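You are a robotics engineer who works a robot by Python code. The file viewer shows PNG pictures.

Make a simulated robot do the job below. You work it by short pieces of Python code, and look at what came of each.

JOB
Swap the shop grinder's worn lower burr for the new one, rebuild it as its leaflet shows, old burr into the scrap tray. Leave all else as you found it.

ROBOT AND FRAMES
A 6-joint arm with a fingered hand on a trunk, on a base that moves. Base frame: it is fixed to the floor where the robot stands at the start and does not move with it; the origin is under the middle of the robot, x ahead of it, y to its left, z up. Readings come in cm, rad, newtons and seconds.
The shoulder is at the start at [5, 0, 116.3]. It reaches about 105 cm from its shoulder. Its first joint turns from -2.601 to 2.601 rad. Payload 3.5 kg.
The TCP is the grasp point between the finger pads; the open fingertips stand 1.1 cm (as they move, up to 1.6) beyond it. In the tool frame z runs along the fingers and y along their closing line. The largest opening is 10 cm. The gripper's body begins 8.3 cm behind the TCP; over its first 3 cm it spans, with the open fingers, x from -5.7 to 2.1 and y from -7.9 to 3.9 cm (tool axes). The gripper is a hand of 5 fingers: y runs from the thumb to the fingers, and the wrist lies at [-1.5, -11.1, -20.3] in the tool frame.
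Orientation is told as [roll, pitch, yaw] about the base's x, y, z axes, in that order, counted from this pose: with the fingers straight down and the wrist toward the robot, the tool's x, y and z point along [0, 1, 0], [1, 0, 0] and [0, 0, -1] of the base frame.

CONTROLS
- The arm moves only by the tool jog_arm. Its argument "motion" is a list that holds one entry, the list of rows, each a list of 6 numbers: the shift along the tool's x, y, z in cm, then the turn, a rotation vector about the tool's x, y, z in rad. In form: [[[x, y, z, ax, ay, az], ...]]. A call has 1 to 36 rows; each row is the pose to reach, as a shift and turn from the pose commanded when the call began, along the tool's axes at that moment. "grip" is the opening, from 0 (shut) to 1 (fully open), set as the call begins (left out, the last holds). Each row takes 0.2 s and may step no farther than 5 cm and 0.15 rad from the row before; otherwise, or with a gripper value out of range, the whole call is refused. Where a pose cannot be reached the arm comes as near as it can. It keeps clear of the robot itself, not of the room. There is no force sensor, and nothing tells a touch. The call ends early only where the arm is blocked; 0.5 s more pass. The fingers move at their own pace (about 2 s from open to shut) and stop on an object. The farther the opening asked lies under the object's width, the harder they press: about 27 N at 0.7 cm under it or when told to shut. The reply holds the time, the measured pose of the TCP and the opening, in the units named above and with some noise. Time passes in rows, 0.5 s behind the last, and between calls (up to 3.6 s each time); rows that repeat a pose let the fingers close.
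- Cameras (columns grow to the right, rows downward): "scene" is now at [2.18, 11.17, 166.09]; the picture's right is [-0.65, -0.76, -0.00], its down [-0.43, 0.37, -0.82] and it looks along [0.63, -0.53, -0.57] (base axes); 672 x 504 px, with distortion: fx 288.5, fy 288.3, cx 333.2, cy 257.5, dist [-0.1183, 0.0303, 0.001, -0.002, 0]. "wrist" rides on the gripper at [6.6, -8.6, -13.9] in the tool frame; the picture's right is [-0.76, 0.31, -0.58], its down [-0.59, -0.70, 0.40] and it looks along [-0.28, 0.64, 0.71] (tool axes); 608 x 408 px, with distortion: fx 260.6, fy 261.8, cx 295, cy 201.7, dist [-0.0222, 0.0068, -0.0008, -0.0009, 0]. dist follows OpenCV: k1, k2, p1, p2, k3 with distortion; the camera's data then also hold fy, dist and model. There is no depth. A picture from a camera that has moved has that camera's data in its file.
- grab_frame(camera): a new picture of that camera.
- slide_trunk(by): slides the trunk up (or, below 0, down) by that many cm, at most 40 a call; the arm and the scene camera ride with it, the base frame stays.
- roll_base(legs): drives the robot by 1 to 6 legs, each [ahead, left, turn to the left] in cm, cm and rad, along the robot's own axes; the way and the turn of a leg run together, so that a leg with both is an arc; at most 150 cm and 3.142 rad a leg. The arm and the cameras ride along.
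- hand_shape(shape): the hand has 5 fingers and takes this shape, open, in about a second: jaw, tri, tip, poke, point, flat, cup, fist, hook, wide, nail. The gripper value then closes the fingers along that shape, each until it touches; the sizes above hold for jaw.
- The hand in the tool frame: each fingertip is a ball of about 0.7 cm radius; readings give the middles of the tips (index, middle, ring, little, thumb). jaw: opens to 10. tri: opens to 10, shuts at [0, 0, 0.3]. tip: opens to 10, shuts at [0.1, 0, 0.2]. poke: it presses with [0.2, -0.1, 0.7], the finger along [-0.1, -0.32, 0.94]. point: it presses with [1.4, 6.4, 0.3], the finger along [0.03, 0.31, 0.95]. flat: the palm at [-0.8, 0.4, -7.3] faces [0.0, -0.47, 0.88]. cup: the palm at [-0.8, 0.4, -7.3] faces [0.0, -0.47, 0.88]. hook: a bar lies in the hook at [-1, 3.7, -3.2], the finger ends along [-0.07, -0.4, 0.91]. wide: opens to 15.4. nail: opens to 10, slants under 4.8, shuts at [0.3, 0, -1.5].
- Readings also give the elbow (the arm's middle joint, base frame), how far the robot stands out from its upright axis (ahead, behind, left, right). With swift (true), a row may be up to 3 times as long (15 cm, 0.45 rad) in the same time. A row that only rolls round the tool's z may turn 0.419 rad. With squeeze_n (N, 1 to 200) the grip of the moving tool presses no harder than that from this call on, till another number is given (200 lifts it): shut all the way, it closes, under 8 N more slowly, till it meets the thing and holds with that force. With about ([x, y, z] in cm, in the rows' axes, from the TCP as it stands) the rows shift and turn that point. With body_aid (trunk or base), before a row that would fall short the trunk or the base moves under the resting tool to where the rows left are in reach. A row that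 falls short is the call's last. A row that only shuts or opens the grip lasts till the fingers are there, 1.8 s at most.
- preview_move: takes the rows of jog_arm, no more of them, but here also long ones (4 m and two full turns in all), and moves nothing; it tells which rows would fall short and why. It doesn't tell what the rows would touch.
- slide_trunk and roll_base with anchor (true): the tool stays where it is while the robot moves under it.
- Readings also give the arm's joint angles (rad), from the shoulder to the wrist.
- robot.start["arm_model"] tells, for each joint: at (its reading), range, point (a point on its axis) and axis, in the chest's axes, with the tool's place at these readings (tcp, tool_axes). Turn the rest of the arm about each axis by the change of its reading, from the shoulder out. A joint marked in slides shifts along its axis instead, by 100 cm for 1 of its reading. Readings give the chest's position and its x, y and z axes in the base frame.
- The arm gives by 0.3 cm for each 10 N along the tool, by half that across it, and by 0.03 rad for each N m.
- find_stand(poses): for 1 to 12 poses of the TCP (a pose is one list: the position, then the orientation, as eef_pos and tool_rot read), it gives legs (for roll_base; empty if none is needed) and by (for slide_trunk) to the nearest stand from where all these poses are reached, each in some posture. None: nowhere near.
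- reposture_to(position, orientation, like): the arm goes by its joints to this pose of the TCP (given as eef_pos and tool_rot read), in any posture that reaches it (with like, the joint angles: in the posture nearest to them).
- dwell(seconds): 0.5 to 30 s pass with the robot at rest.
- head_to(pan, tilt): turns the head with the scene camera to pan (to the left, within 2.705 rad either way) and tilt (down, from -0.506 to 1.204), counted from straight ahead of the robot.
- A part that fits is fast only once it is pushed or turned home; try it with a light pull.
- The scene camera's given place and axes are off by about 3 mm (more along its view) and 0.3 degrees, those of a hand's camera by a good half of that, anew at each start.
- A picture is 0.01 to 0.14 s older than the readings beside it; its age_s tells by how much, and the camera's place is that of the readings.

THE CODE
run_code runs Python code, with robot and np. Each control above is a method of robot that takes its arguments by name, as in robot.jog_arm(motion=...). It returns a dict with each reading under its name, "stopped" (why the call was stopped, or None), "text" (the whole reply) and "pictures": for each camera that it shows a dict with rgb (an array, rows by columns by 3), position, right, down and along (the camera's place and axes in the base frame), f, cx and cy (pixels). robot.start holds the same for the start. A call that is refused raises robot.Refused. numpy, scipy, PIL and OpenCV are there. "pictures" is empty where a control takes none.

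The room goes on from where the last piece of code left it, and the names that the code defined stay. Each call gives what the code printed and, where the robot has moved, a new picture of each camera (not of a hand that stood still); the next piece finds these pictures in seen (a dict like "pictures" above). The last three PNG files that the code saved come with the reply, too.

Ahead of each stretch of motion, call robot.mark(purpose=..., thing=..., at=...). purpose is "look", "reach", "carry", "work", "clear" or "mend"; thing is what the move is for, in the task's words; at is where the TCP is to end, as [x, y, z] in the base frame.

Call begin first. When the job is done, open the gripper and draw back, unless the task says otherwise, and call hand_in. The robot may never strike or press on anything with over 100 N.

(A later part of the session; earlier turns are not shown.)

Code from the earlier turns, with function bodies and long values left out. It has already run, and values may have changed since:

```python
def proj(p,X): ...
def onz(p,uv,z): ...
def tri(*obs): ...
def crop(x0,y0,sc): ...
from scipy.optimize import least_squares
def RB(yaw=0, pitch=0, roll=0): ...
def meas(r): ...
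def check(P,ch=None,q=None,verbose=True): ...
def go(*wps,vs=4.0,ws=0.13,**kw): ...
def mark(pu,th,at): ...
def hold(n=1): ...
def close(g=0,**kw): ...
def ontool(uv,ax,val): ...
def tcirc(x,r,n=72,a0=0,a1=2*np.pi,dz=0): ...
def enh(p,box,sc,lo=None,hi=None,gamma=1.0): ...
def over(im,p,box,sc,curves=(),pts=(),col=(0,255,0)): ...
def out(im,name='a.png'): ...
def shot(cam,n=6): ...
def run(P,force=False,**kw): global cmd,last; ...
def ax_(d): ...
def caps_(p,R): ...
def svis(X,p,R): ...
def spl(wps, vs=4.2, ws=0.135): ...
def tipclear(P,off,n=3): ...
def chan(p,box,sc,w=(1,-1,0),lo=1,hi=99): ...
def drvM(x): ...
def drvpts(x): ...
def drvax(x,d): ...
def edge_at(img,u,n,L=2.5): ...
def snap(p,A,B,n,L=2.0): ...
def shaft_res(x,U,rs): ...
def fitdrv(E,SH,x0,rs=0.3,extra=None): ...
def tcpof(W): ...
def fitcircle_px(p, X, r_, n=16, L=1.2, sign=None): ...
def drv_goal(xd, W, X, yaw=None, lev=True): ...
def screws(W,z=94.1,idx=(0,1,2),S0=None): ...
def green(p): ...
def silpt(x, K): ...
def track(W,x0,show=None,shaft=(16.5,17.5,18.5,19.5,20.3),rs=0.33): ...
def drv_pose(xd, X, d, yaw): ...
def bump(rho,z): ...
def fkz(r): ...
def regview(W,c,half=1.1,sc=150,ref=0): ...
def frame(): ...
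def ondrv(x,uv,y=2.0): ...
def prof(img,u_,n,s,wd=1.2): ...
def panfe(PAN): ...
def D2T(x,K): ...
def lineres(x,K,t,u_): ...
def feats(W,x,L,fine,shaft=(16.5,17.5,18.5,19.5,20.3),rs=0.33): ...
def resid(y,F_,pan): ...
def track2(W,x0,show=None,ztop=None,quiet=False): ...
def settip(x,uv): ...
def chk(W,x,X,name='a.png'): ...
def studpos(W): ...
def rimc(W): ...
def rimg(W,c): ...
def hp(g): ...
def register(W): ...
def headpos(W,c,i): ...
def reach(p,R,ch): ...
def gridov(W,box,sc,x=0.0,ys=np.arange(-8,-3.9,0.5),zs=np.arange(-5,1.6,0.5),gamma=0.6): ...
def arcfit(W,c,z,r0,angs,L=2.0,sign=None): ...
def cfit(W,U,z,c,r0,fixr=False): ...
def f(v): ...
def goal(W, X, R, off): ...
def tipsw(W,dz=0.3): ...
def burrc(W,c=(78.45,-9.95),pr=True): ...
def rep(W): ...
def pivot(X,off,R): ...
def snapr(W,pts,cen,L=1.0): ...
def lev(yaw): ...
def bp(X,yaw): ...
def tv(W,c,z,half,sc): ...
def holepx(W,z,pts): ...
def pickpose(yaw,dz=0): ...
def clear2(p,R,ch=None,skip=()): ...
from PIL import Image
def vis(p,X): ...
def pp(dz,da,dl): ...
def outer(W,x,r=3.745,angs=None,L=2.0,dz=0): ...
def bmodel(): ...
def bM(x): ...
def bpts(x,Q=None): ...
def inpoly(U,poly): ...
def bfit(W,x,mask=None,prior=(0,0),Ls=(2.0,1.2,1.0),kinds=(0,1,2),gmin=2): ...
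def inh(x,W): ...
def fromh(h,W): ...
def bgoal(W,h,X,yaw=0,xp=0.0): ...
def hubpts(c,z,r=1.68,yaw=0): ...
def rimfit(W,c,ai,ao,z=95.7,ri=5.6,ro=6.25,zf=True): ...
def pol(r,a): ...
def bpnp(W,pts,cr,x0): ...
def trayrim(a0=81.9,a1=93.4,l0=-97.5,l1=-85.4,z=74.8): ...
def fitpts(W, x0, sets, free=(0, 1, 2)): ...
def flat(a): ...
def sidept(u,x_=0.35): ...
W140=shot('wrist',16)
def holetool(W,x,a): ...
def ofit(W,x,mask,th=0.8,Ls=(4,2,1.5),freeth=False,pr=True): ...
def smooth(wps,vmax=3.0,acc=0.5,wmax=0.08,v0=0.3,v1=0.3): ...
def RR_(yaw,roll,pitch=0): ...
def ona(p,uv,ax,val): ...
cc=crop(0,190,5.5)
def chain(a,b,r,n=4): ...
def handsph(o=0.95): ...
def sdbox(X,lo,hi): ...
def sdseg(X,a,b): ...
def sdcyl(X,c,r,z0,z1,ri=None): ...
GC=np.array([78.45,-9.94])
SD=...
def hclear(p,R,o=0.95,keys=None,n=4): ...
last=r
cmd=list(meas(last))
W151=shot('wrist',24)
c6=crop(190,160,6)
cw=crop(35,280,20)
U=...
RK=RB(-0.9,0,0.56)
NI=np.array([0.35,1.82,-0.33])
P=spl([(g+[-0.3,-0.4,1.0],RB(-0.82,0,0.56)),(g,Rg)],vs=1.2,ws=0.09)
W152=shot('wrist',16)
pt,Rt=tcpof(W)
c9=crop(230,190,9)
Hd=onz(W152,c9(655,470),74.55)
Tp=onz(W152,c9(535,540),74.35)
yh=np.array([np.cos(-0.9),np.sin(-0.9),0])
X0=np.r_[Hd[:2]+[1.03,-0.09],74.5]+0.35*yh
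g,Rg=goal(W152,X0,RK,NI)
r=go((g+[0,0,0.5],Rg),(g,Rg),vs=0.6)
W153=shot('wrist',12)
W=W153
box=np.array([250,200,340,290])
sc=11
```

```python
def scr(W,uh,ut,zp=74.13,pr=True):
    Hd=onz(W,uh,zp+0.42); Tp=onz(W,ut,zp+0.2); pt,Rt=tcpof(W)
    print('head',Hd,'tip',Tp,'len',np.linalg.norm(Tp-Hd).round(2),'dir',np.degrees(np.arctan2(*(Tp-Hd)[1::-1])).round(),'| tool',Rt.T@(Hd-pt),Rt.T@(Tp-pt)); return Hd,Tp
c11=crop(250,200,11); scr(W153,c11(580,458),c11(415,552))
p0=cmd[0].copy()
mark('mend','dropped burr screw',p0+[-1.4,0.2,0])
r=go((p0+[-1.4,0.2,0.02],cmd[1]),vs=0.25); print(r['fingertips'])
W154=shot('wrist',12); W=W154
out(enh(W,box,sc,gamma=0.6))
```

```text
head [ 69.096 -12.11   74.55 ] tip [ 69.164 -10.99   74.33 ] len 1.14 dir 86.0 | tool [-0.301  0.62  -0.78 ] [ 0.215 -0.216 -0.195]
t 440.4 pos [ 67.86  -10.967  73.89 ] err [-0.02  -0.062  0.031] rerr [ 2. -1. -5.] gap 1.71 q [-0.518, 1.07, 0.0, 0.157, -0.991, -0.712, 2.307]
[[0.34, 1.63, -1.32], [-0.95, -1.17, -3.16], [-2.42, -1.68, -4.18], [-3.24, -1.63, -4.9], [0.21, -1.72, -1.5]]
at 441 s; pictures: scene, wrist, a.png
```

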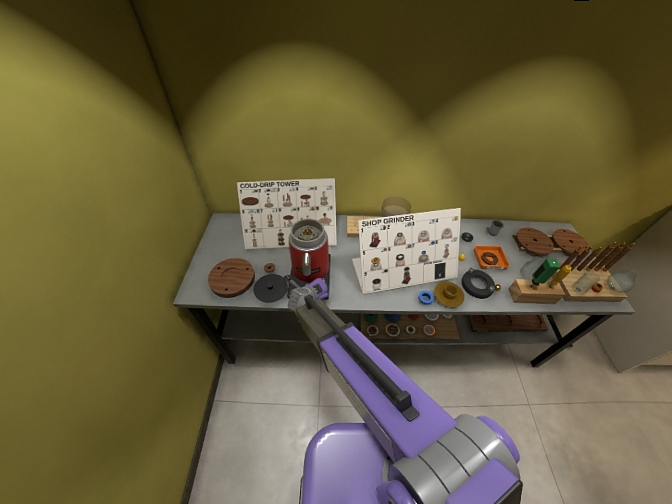

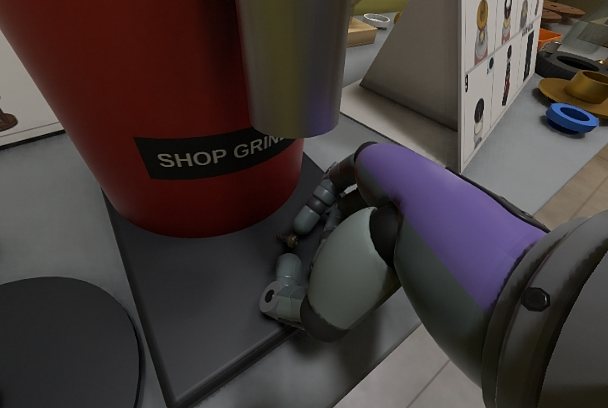

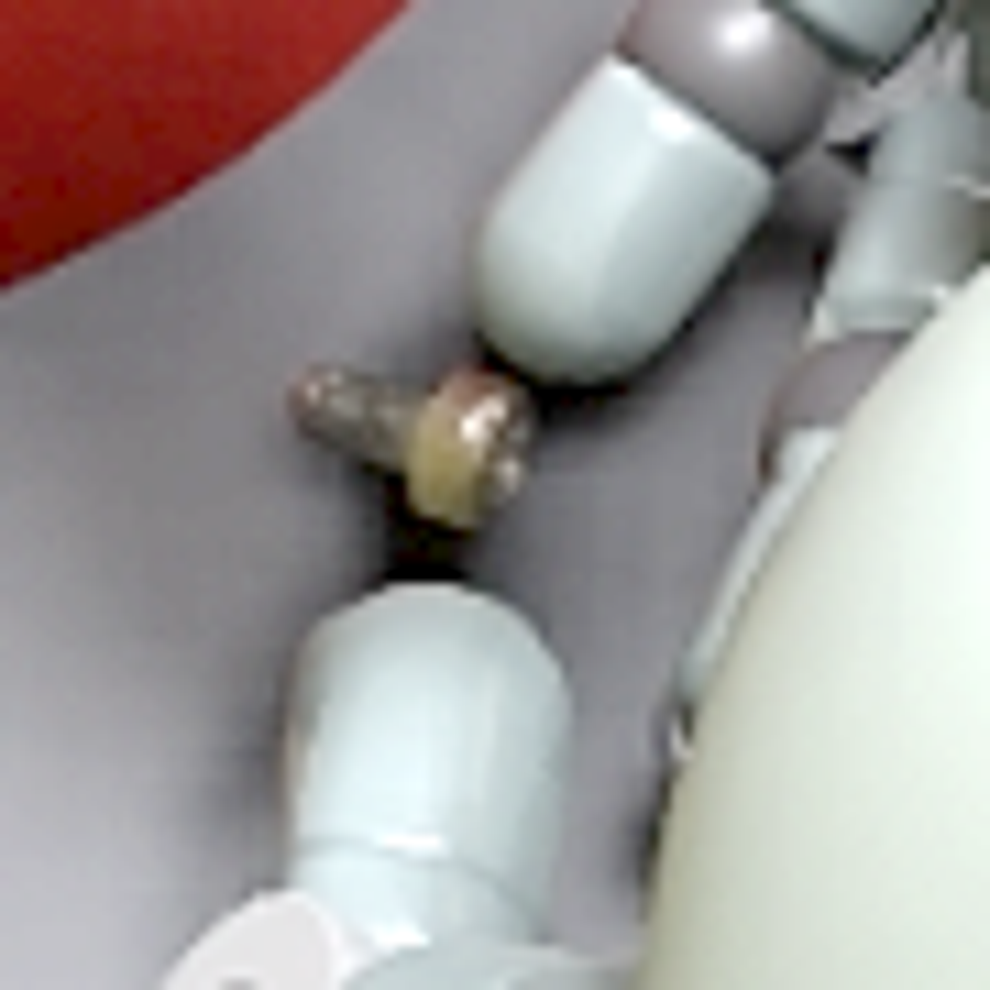

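```python
Hd,Tp=scr(W154,c11(473,445),c11(305,398))
W=W154; U=snapr(W,[(120,222),(140,233),(170,238),(200,237),(230,233),(260,222),(285,203)],np.array([200,160]),3)
for z in (74.0,74.1,74.2,74.3):
    X=np.array([onz(W,u,z) for u in U]); o=least_squares(lambda x:np.linalg.norm(X[:,:2]-x[:2],axis=1)-x[2],[78.4,-10,7.3]); print(z,o.x,np.abs(o.fun).max().round(2))
print(tcpof(W154)[0],tcpof(W153)[0])
out(enh(W154,np.array([270,222,310,258]),26,gamma=0.6))
```

```text
head [ 67.927 -11.433  74.55 ] tip [ 68.832 -10.829  74.33 ] len 1.11 dir 34.0 | tool [ 0.316  0.352 -0.617] [1.12  0.435 0.143]
74.0 [79.293 -9.965  8.589] 0.12
74.1 [79.171 -9.934  8.531] 0.12
74.2 [79.049 -9.903  8.474] 0.11
74.3 [78.927 -9.872  8.417] 0.11
[ 67.756 -11.119  73.859] [ 69.236 -11.208  74.05 ]
at 441 s; pictures: a.png
```

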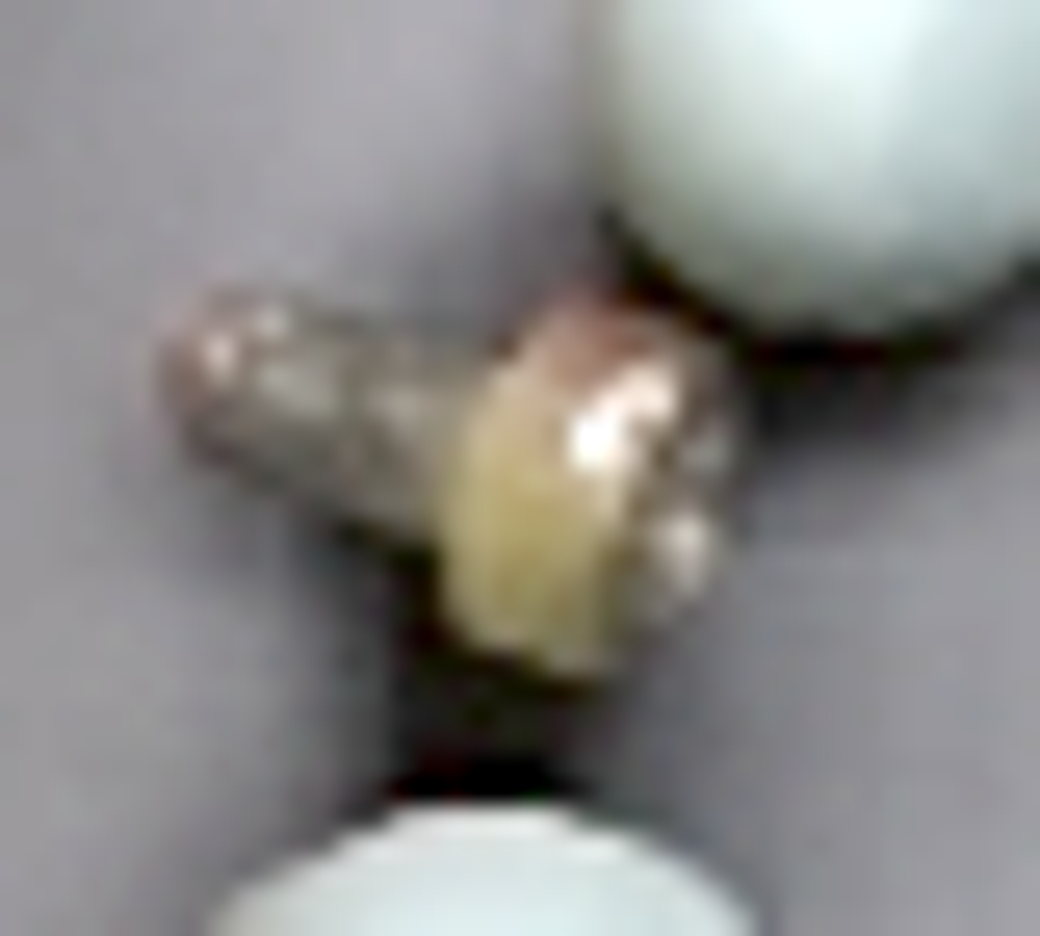

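```python
p0=cmd[0].copy(); g=p0+0.42*yh+[0,0,-0.15]
mark('reach','dropped burr screw',g)
r=run([(p0+0.42*yh+[0,0,0.02],cmd[1]),(g,cmd[1])]); 
W155=shot('wrist',12)
r=run(hold(2),grip=0.11); print(r['fingertips'])
W156=shot('wrist',12)
out(np.hstack([enh(w_,np.array([270,218,312,266]),18,gamma=0.6) for w_ in (W155,W156)]))
```

```text
t 441.4 pos [ 67.985 -11.285  73.74 ] err [-0.156 -0.05   0.031] rerr [ 2. -1. -5.] gap 1.71 q [-0.51, 1.068, 0.0, 0.159, -0.993, -0.705, 2.302]
t 442.6 pos [ 67.985 -11.285  73.73 ] err [-0.156 -0.05   0.021] rerr [ 2. -1. -5.] gap 1.04 q [-0.51, 1.068, 0.0, 0.159, -0.993, -0.705, 2.304]
[[0.37, 1.34, -1.43], [-0.95, -1.17, -3.16], [-2.41, -1.57, -4.1], [-3.24, -1.63, -4.9], [0.21, -1.33, -1.52]]
at 443 s; pictures: scene, wrist, a.png
```

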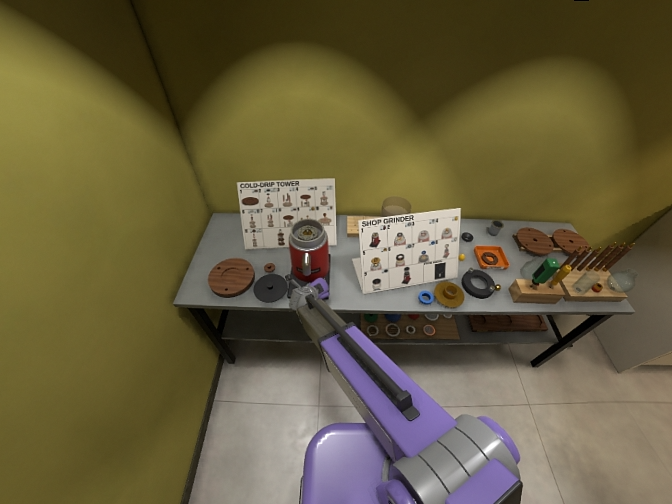

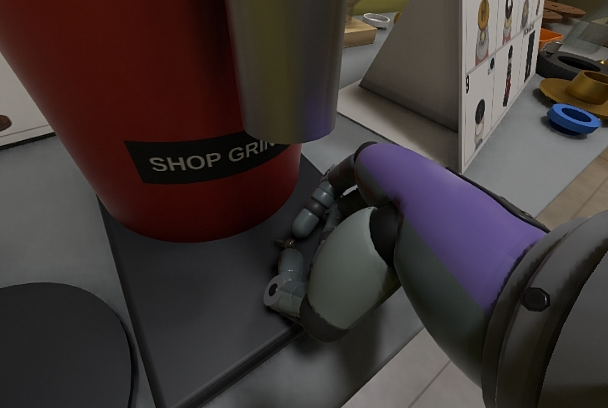

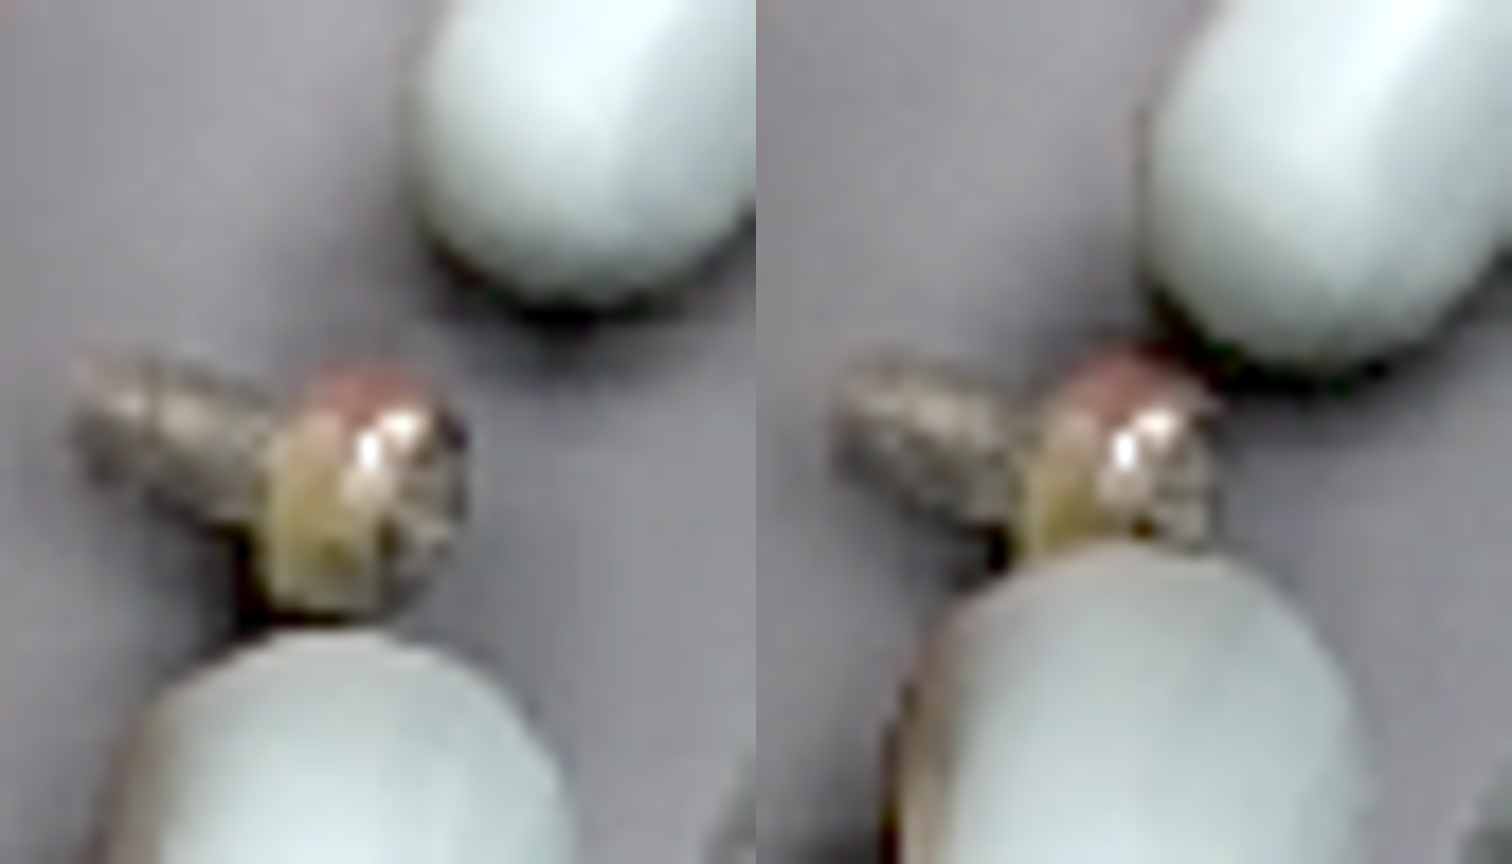

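```python
c18=crop(270,218,18); scr(W156,c18(365,480),c18(95,415))
r=run([(cmd[0]+[0,0,-0.25],cmd[1])]*2); print(r['fingertips'])
W157=shot('wrist',12); print(tcpof(W157)[0])
out(np.hstack([enh(w_,np.array([270,218,312,266]),18,gamma=0.6) for w_ in (W156,W157)]))
```

```text
head [ 68.04  -11.421  74.55 ] tip [ 68.878 -10.808  74.33 ] len 1.06 dir 36.0 | tool [ 0.365 -0.005 -0.57 ] [1.129 0.03  0.166]
t 443.1 pos [ 68.106 -11.374  73.75 ] err [-0.035 -0.139  0.291] rerr [ 2. -1. -3.] gap 1.05 q [-0.51, 1.066, 0.0, 0.159, -0.993, -0.703, 2.304]
[[0.37, 1.34, -1.43], [-0.95, -1.17, -3.16], [-2.38, -1.67, -4.09], [-3.34, -1.62, -4.9], [0.35, -1.29, -1.55]]
[ 68.055 -11.429  73.913]
at 443 s; pictures: scene, wrist, a.png
```

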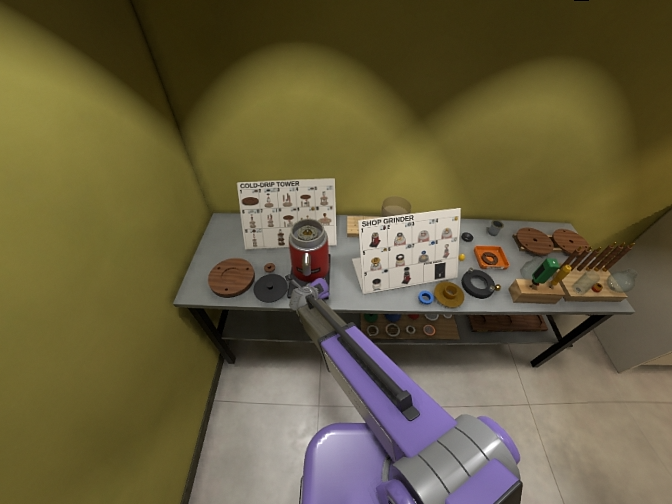

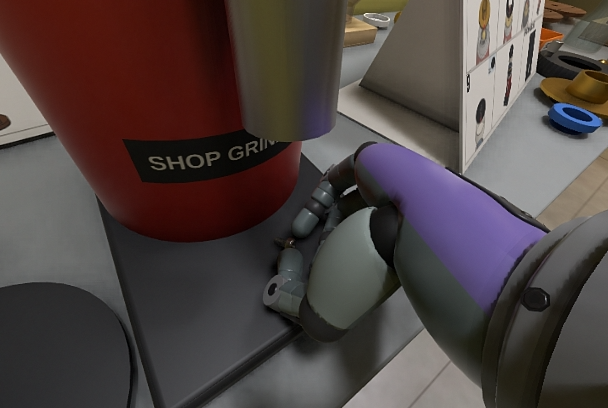

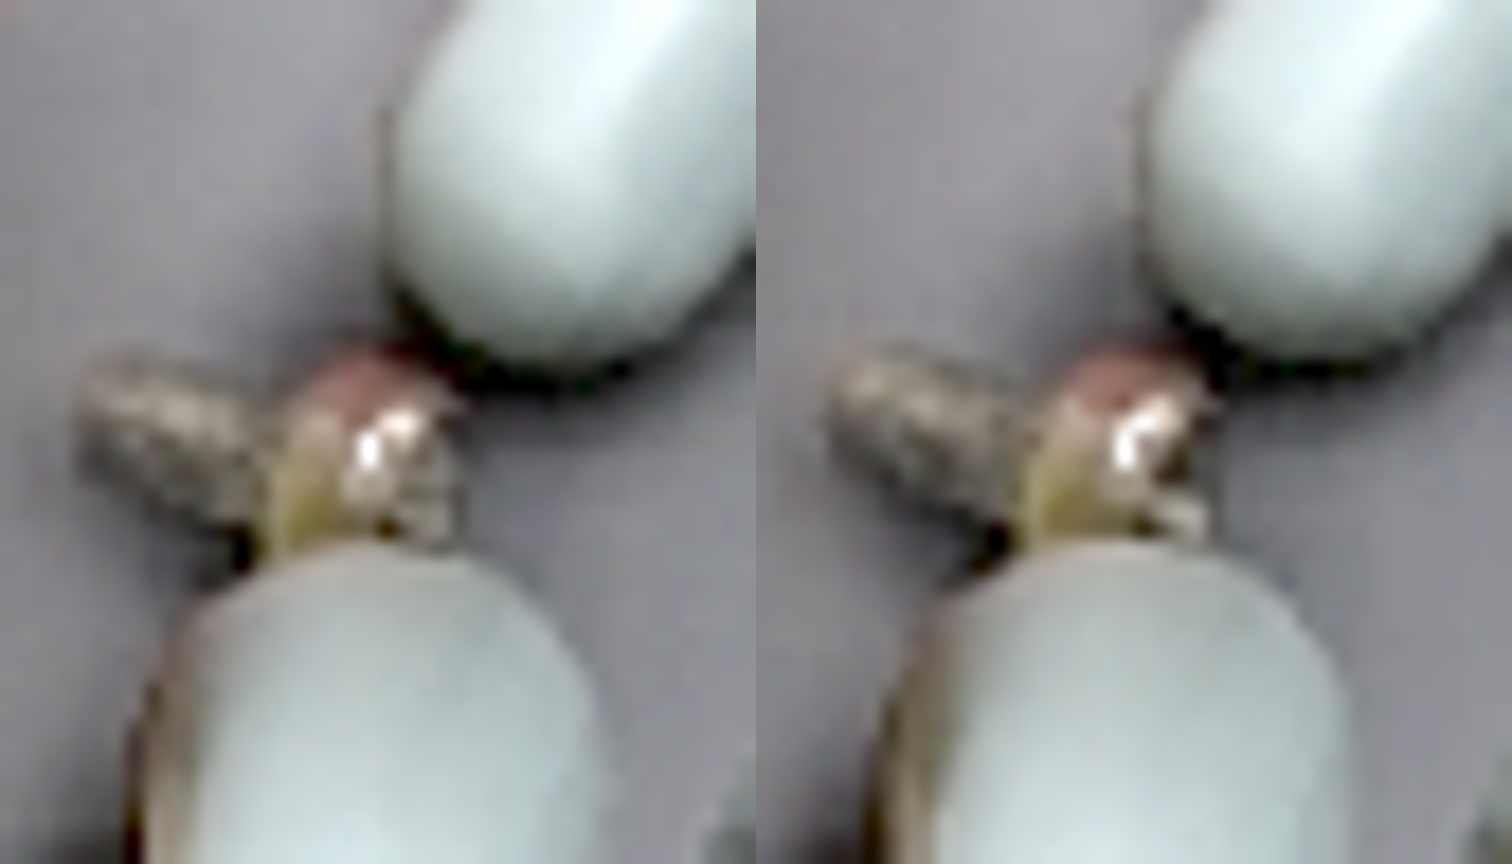

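```python
import inspect
W158=shot('wrist',8); S158=shot('scene',4)
Image.fromarray(enh(W158,(230,190,350,290),8)).save('a.png')
Image.fromarray(W158['rgb']).resize((1216,816),Image.BICUBIC).save('b.png')
Image.fromarray(S158['rgb']).resize((1344,1008),Image.BICUBIC).save('c.png')
print(SD.keys())
```

```text
dict_keys(['spout', 'body', 'rim', 'burr', 'stud', 'plate', 'bench', 'shop', 'cold'])
at 443 s; pictures: a.png, b.png, c.png
```

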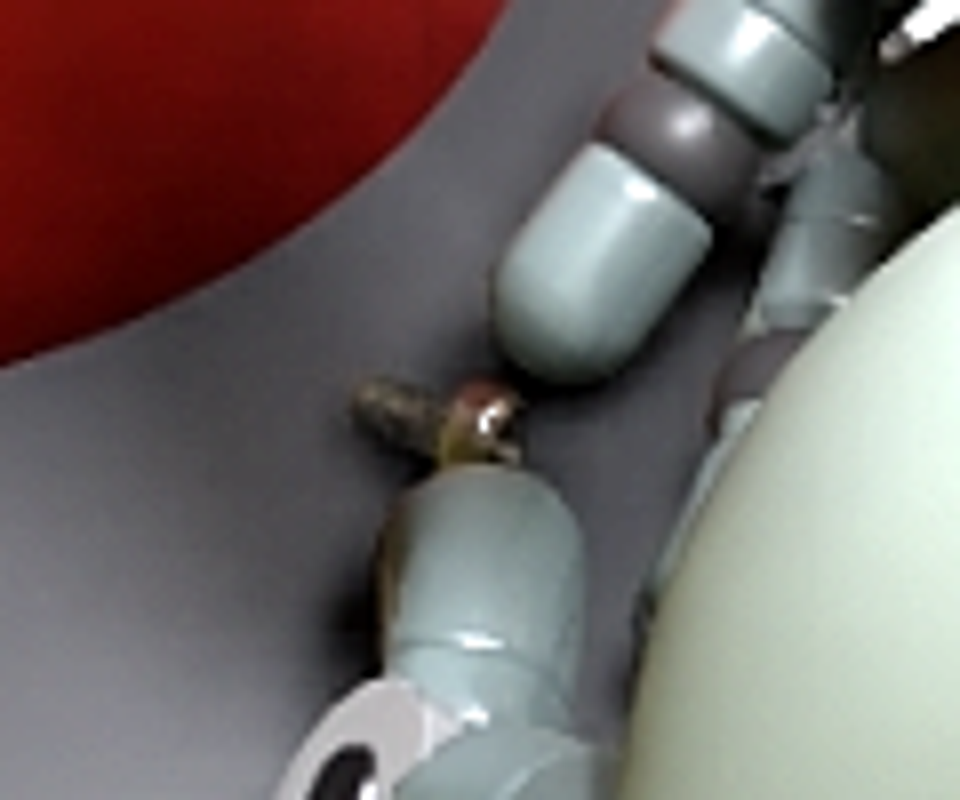

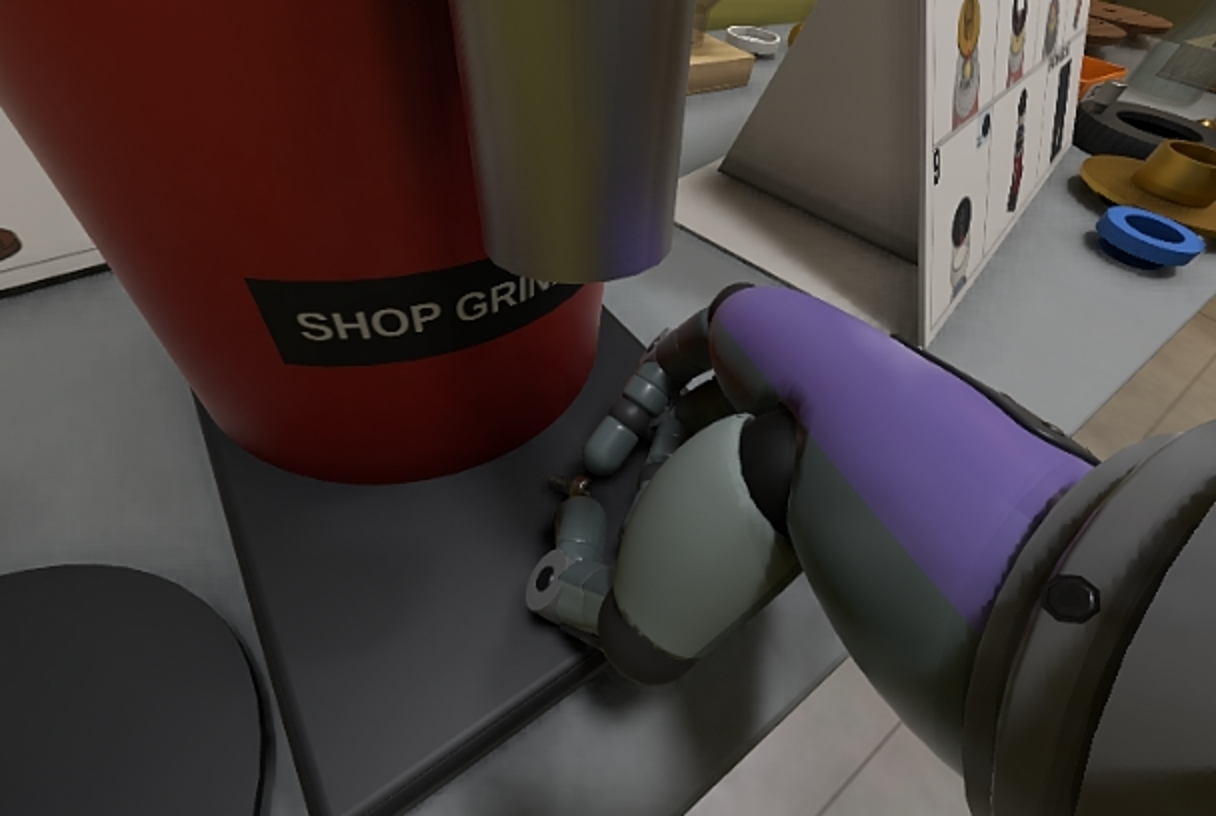

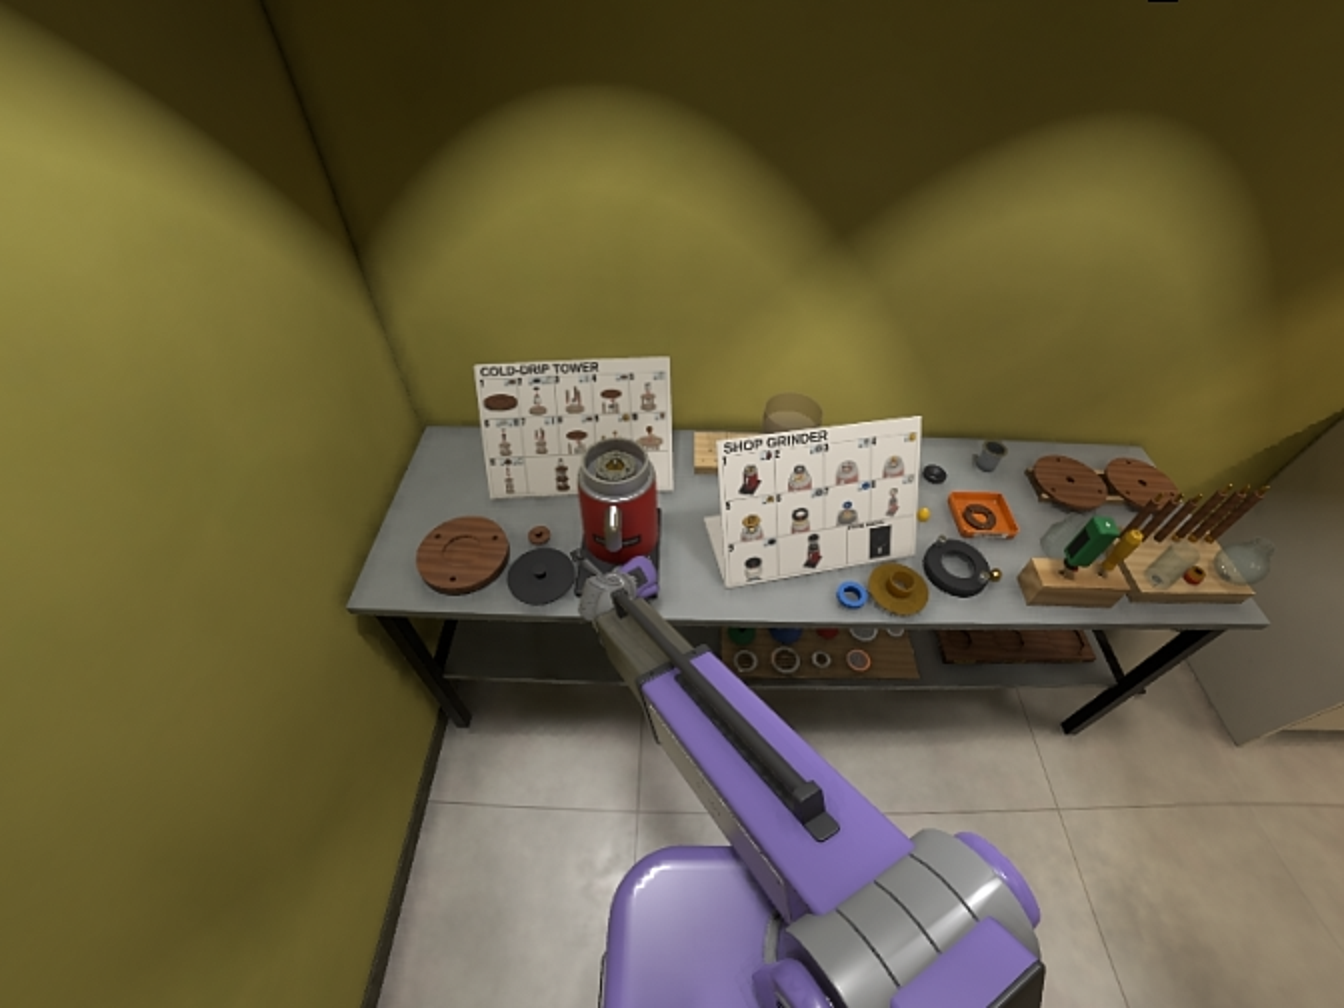

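```python
W=W158; pt,Rt=tcpof(W)
box=np.array((250,200,330,280)); sc=12
im=enh(W,box,sc,gamma=0.7)
tips=np.array(last['fingertips'])
def sph(c,r,n=60):
    d=c-W['position']; d/=np.linalg.norm(d); u=np.cross(d,[0,0,1]); u/=np.linalg.norm(u); v=np.cross(d,u)
    t=np.linspace(0,2*np.pi,n); return c+r*(np.outer(np.cos(t),u)+np.outer(np.sin(t),v))
T=pt+tips@Rt.T
out(over(im,W,box,sc,[sph(T[0],0.7),sph(T[4],0.7)],[T[0],T[4],pt]))
print(T[0],T[4],pt)
print(proj(W,T[0]),proj(W,T[4]))
Hd,Tp=scr(W,(289.8,244.2),(274.8,240.6))
```

```text
[ 68.538 -12.759  75.319] [ 66.849 -10.741  75.417] [ 68.055 -11.429  73.913]
[303.726 223.781] [292.415 257.26 ]
head [ 68.076 -11.437  74.55 ] tip [ 68.914 -10.82   74.33 ] len 1.06 dir 36.0 | tool [ 0.346  0.018 -0.535] [1.112 0.052 0.203]
at 443 s; pictures: a.png
```

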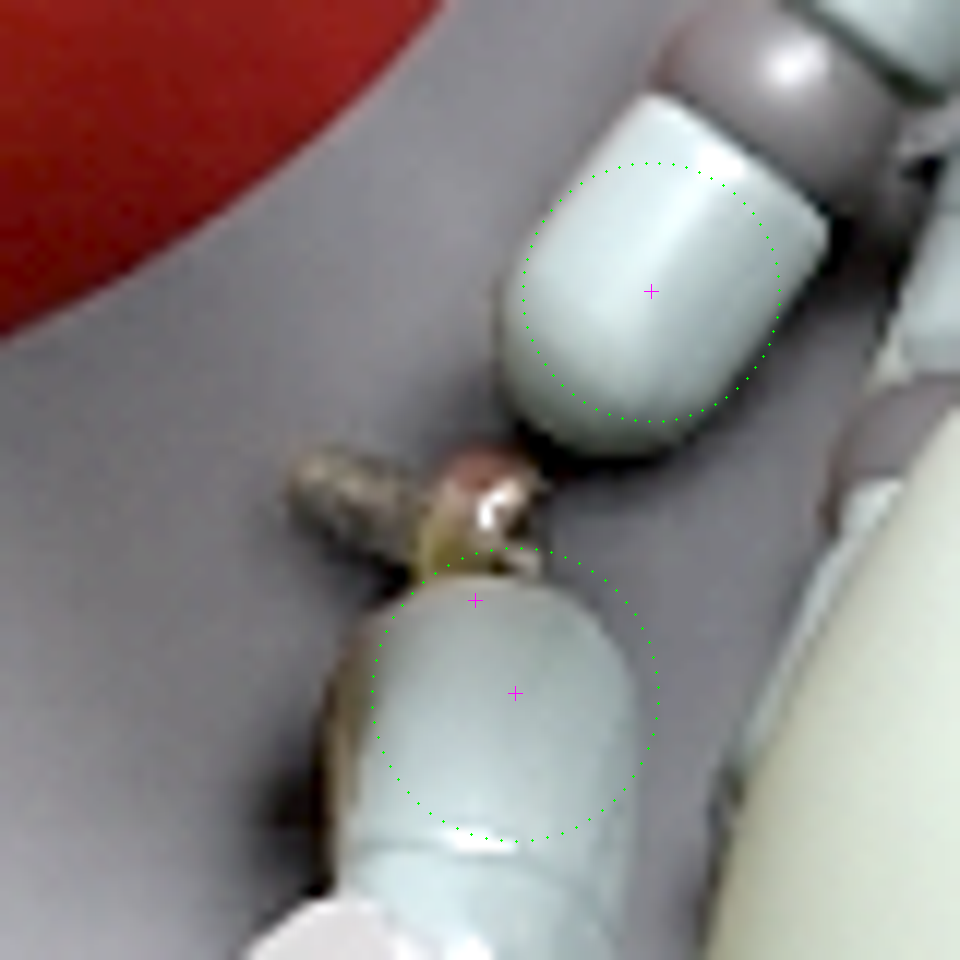

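```python
p1=cmd[0]+[0,0,0.17]
mark('mend','dropped screw on the foot plate',p1)
r=run([(p1,cmd[1]),(p1,cmd[1])],grip=0.065,squeeze_n=5)
print(r['fingertips'])
W159=shot('wrist',8)
box=np.array((250,200,330,280)); sc=12
out(enh(W159,box,sc,gamma=0.7))
```

```text
t 444.0 pos [ 68.247 -11.322  73.62 ] err [ 0.106 -0.087 -0.009] rerr [ 2. -1. -5.] gap 0.52 q [-0.51, 1.068, 0.0, 0.159, -0.993, -0.703, 2.304]
[[0.41, 0.85, -1.62], [-0.91, -1.52, -3.84], [-2.34, -1.82, -4.6], [-3.15, -1.75, -5.55], [0.31, -1.05, -1.58]]
at 444 s; pictures: scene, wrist, a.png
```

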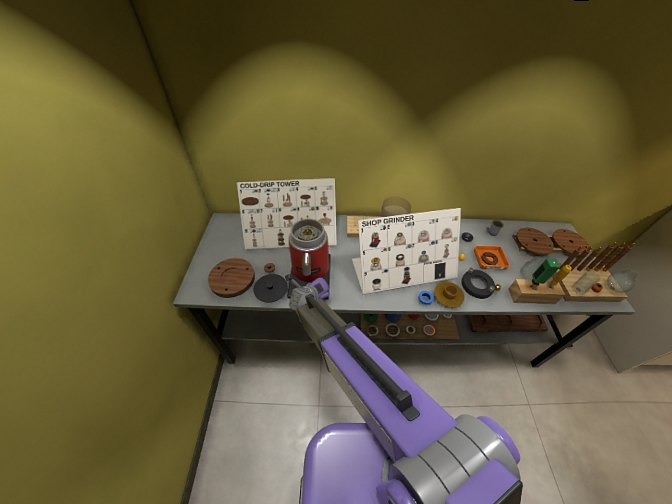

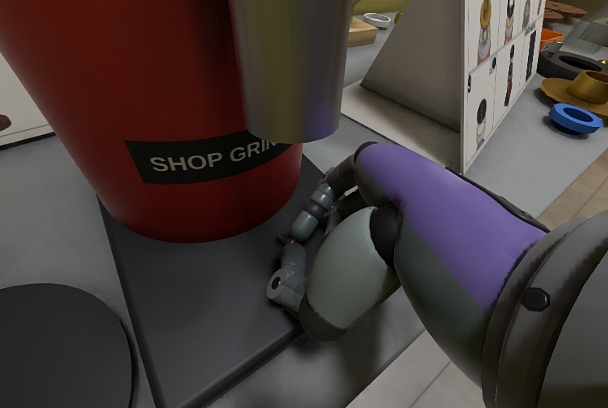

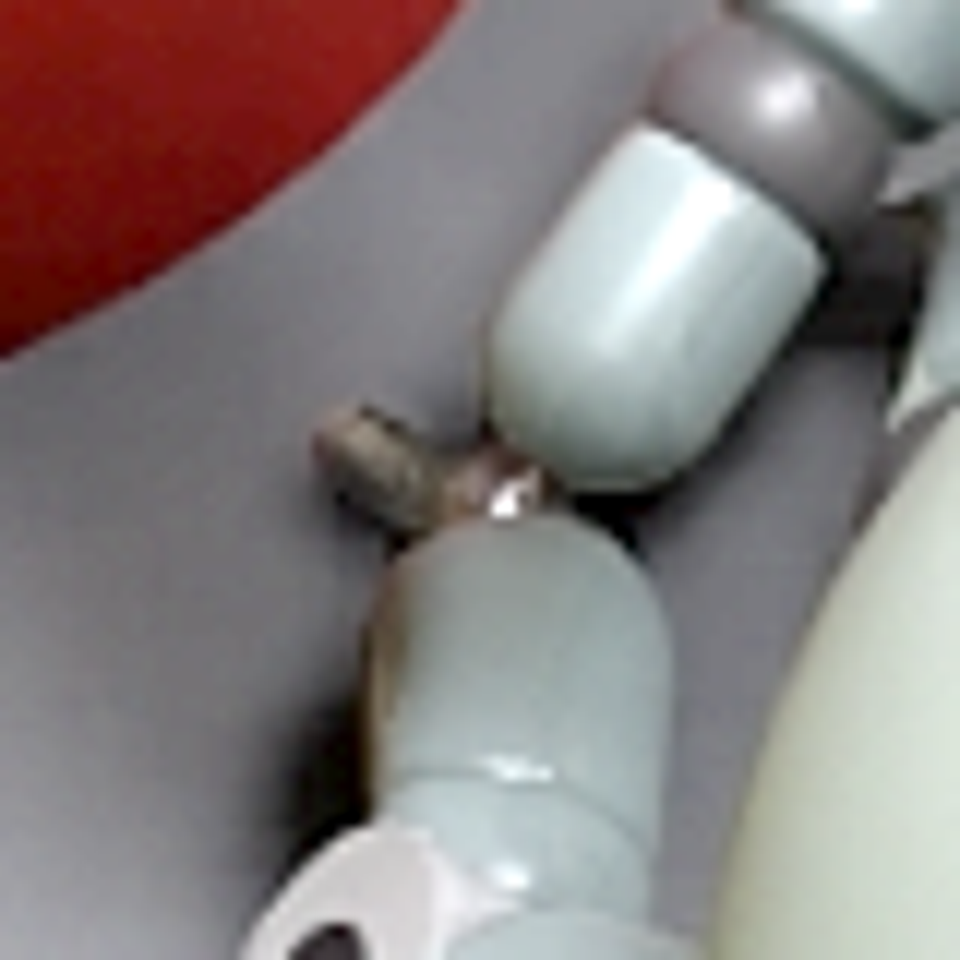

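```python
r=close(0,squeeze_n=5)
W160=shot('wrist',8)
out(enh(W160,box,sc,gamma=0.7))
```

```text
t 444.4 pos [ 68.215 -11.321  73.64 ] err [ 0.074 -0.086  0.011] rerr [ 2. -1. -5.] gap 0.42 q [-0.51, 1.068, 0.0, 0.159, -0.993, -0.705, 2.304]
tips [[0.41, 0.85, -1.62], [-0.86, -1.51, -4.01], [-2.36, -1.72, -4.8], [-3.25, -1.7, -5.54], [0.27, -0.93, -1.7]]
at 444 s; pictures: scene, wrist, a.png
```

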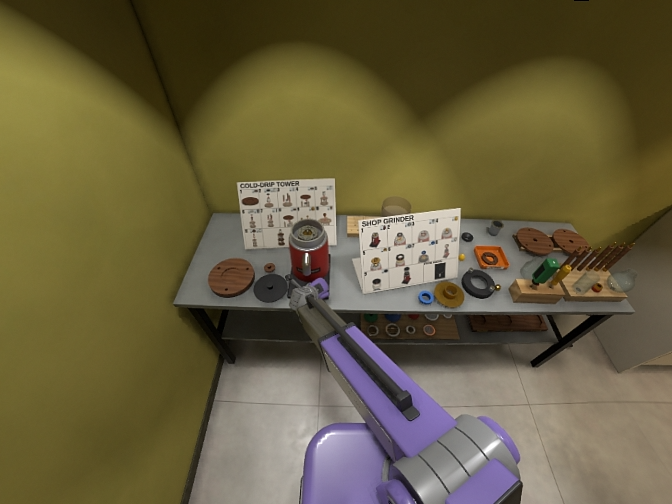

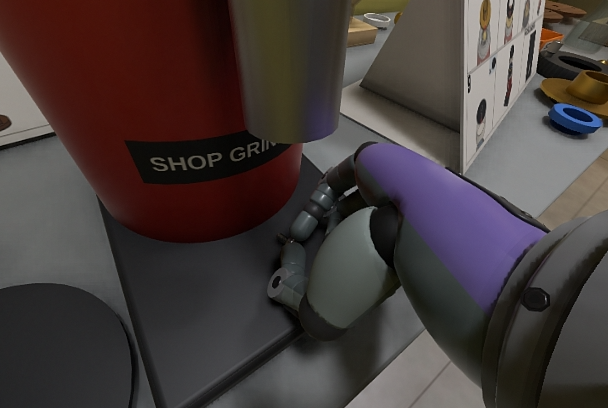

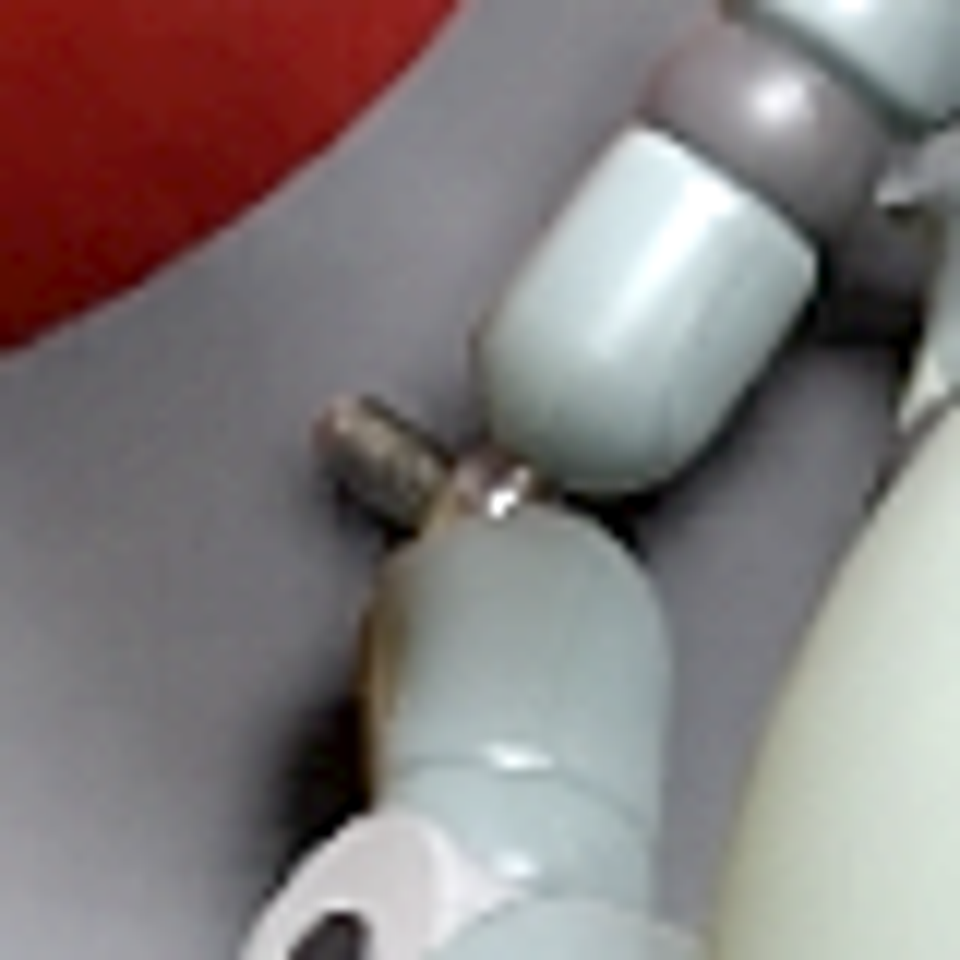

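```python
R=cmd[1]
p0=meas(last)[0]
print(hclear(p0,R,0.15))
for d in [(0,0,0.4),(0,0,0.8),(-0.3,-0.4,0.8),(-0.6,-0.8,1.2),(-1,-1.6,1.6),(-1.2,-3,2),(-1.5,-4.5,3),(-2,-6,5),(-2.5,-7,9),(-2.5,-8,2)]:
    print(d,hclear(p0+d,R,0.15))
```

```text
[(0.12, 'plate', [0.2, -1.0, -1.5]), (1.33, 'spout', [0.8, -1.0, -10.0]), (1.54, 'body', [0.6, 4.7, -3.7]), (2.22, 'bench', [0.2, -1.0, -1.5])]
(0, 0, 0.4) [(0.52, 'plate', [0.2, -1.0, -1.5]), (1.3, 'spout', [0.8, -1.0, -10.0]), (1.55, 'body', [0.6, 4.7, -3.7]), (2.62, 'bench', [0.2, -1.0, -1.5])]
(0, 0, 0.8) [(0.92, 'plate', [0.2, -1.0, -1.5]), (1.18, 'spout', [0.2, -3.9, -8.2]), (1.56, 'body', [0.6, 4.7, -3.7]), (3.02, 'bench', [0.2, -1.0, -1.5])]
(-0.3, -0.4, 0.8) [(0.92, 'plate', [0.2, -1.0, -1.5]), (1.55, 'spout', [0.2, -3.9, -8.2]), (2.04, 'body', [0.6, 4.7, -3.7]), (3.02, 'bench', [0.2, -1.0, -1.5])]
(-0.6, -0.8, 1.2) [(1.32, 'plate', [0.2, -1.0, -1.5]), (1.72, 'spout', [0.2, -4.2, -6.8]), (2.53, 'body', [0.6, 4.7, -3.7]), (3.42, 'bench', [0.2, -1.0, -1.5])]
(-1, -1.6, 1.6) [(1.72, 'plate', [0.2, -1.0, -1.5]), (2.12, 'spout', [0.2, -4.2, -6.8]), (3.31, 'body', [0.4, 1.5, -1.9]), (3.82, 'bench', [0.2, -1.0, -1.5])]
(-1.2, -3, 2) [(2.12, 'plate', [0.2, -1.0, -1.5]), (2.54, 'spout', [0.2, -4.6, -5.5]), (4.05, 'body', [0.4, 0.9, -1.5]), (4.22, 'bench', [0.2, -1.0, -1.5])]
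(-1.5, -4.5, 3) [(3.12, 'plate', [0.2, -1.0, -1.5]), (3.2, 'spout', [0.2, -4.6, -5.5]), (5.06, 'body', [0.4, 0.9, -1.5]), (5.22, 'bench', [0.2, -1.0, -1.5])]
(-2, -6, 5) [(4.02, 'spout', [0.7, -3.4, -2.2]), (5.12, 'plate', [0.2, -1.0, -1.5]), (6.35, 'body', [0.4, 0.9, -1.5]), (7.22, 'bench', [0.2, -1.0, -1.5])]
(-2.5, -7, 9) [(4.81, 'spout', [0.7, -3.4, -2.2]), (7.45, 'body', [0.4, 0.9, -1.5]), (8.48, 'shop', [0.6, 4.7, -3.9]), (9.12, 'plate', [0.2, -1.0, -1.5])]
(-2.5, -8, 2) [(2.31, 'plate', [0.2, -1.0, -1.5]), (4.22, 'bench', [0.2, -1.0, -1.5]), (6.43, 'shop', [0.7, 4.6, -5.3]), (6.48, 'spout', [6.9, -9.2, -14.6])]
at 444 s; pictures: none, as the robot has not moved
```

```python
c0=cmd[0].copy(); R=cmd[1]
mark('carry','screw',c0+[-0.3,-0.4,1.1])
r=run([(c0+[0,0,0.25],R),(c0+[-0.1,-0.15,0.7],R),(c0+[-0.3,-0.4,1.1],R)])
print(r['fingertips'])
W161=shot('wrist',8)
out(enh(W161,box,sc,gamma=0.7))
```

```text
t 445.4 pos [ 67.995 -11.741  74.55 ] err [ 0.154 -0.106 -0.179] rerr [ 2. -1. -3.] gap 0.4 q [-0.506, 1.077, 0.0, 0.15, -0.983, -0.707, 2.288]
[[0.41, 0.85, -1.62], [-0.86, -1.51, -4.01], [-2.36, -1.72, -4.8], [-3.25, -1.7, -5.54], [0.27, -0.93, -1.7]]
at 445 s; pictures: scene, wrist, a.png
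```

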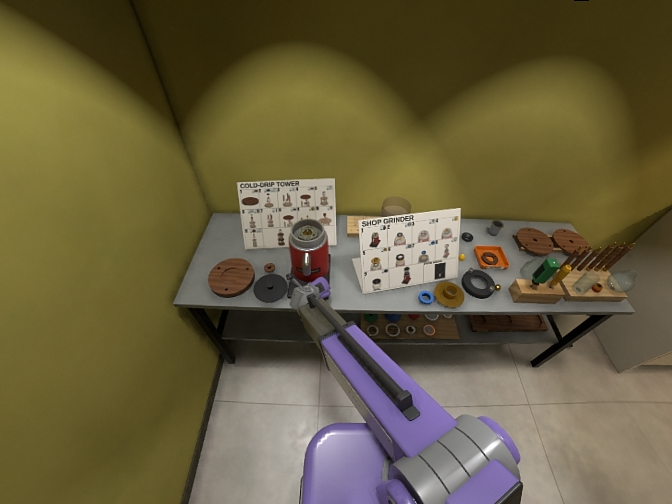

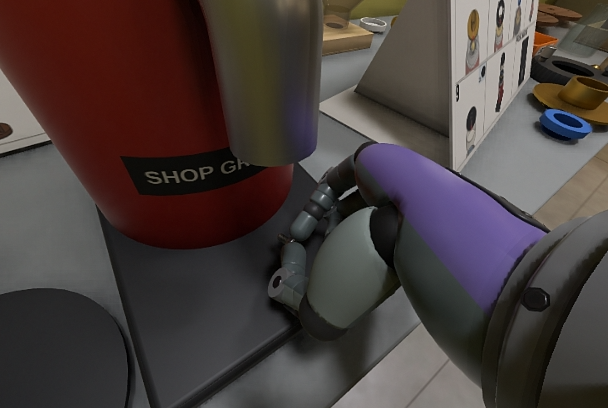

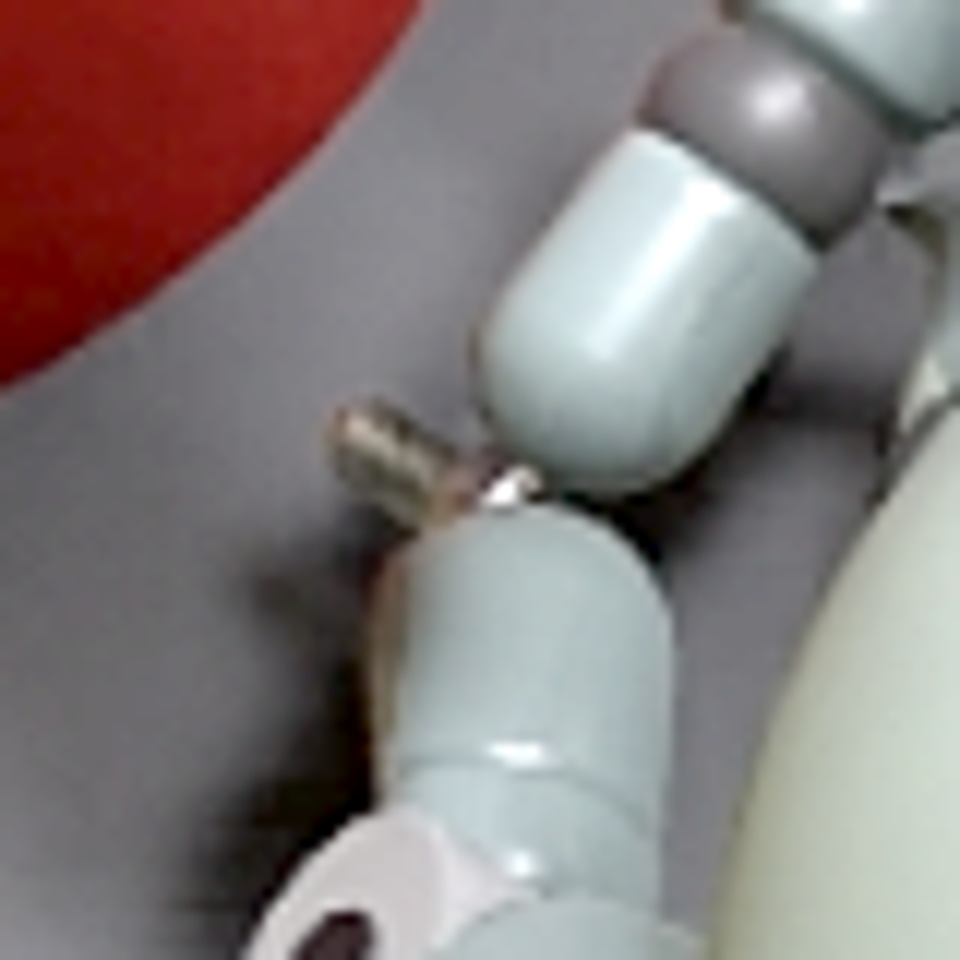

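```python
c_=crop(250,200,12)
scr(W159,c_(490,515),c_(345,440))
scr(W160,c_(490,510),c_(345,425))
b2=np.array((268,225,304,255))
ims=[enh(W,b2,16,gamma=0.7) for W in (W158,W159,W160,W161)]
out(np.vstack([np.hstack(ims[:2]),np.hstack(ims[2:])]))
for y in (-0.1,0,0.1,0.2,0.3):
    print(y,ontool(c_(355,428),1,y),ontool(c_(490,515),1,y))
```

```text
head [ 68.18  -11.501  74.55 ] tip [ 69.098 -11.162  74.33 ] len 1.0 dir 20.0 | tool [ 0.394  0.1   -0.613] [1.069 0.399 0.065]
head [ 68.196 -11.522  74.55 ] tip [ 69.173 -11.217  74.33 ] len 1.05 dir 17.0 | tool [ 0.393  0.143 -0.589] [1.09  0.505 0.103]
-0.1 [ 1.397 -0.1   -0.831] [ 0.531 -0.1   -0.91 ]
0 [ 1.338  0.    -0.682] [ 0.463  0.    -0.762]
0.1 [ 1.28   0.1   -0.533] [ 0.394  0.1   -0.614]
0.2 [ 1.221  0.2   -0.384] [ 0.325  0.2   -0.466]
0.3 [ 1.162  0.3   -0.235] [ 0.257  0.3   -0.318]
at 445 s; pictures: a.png
```

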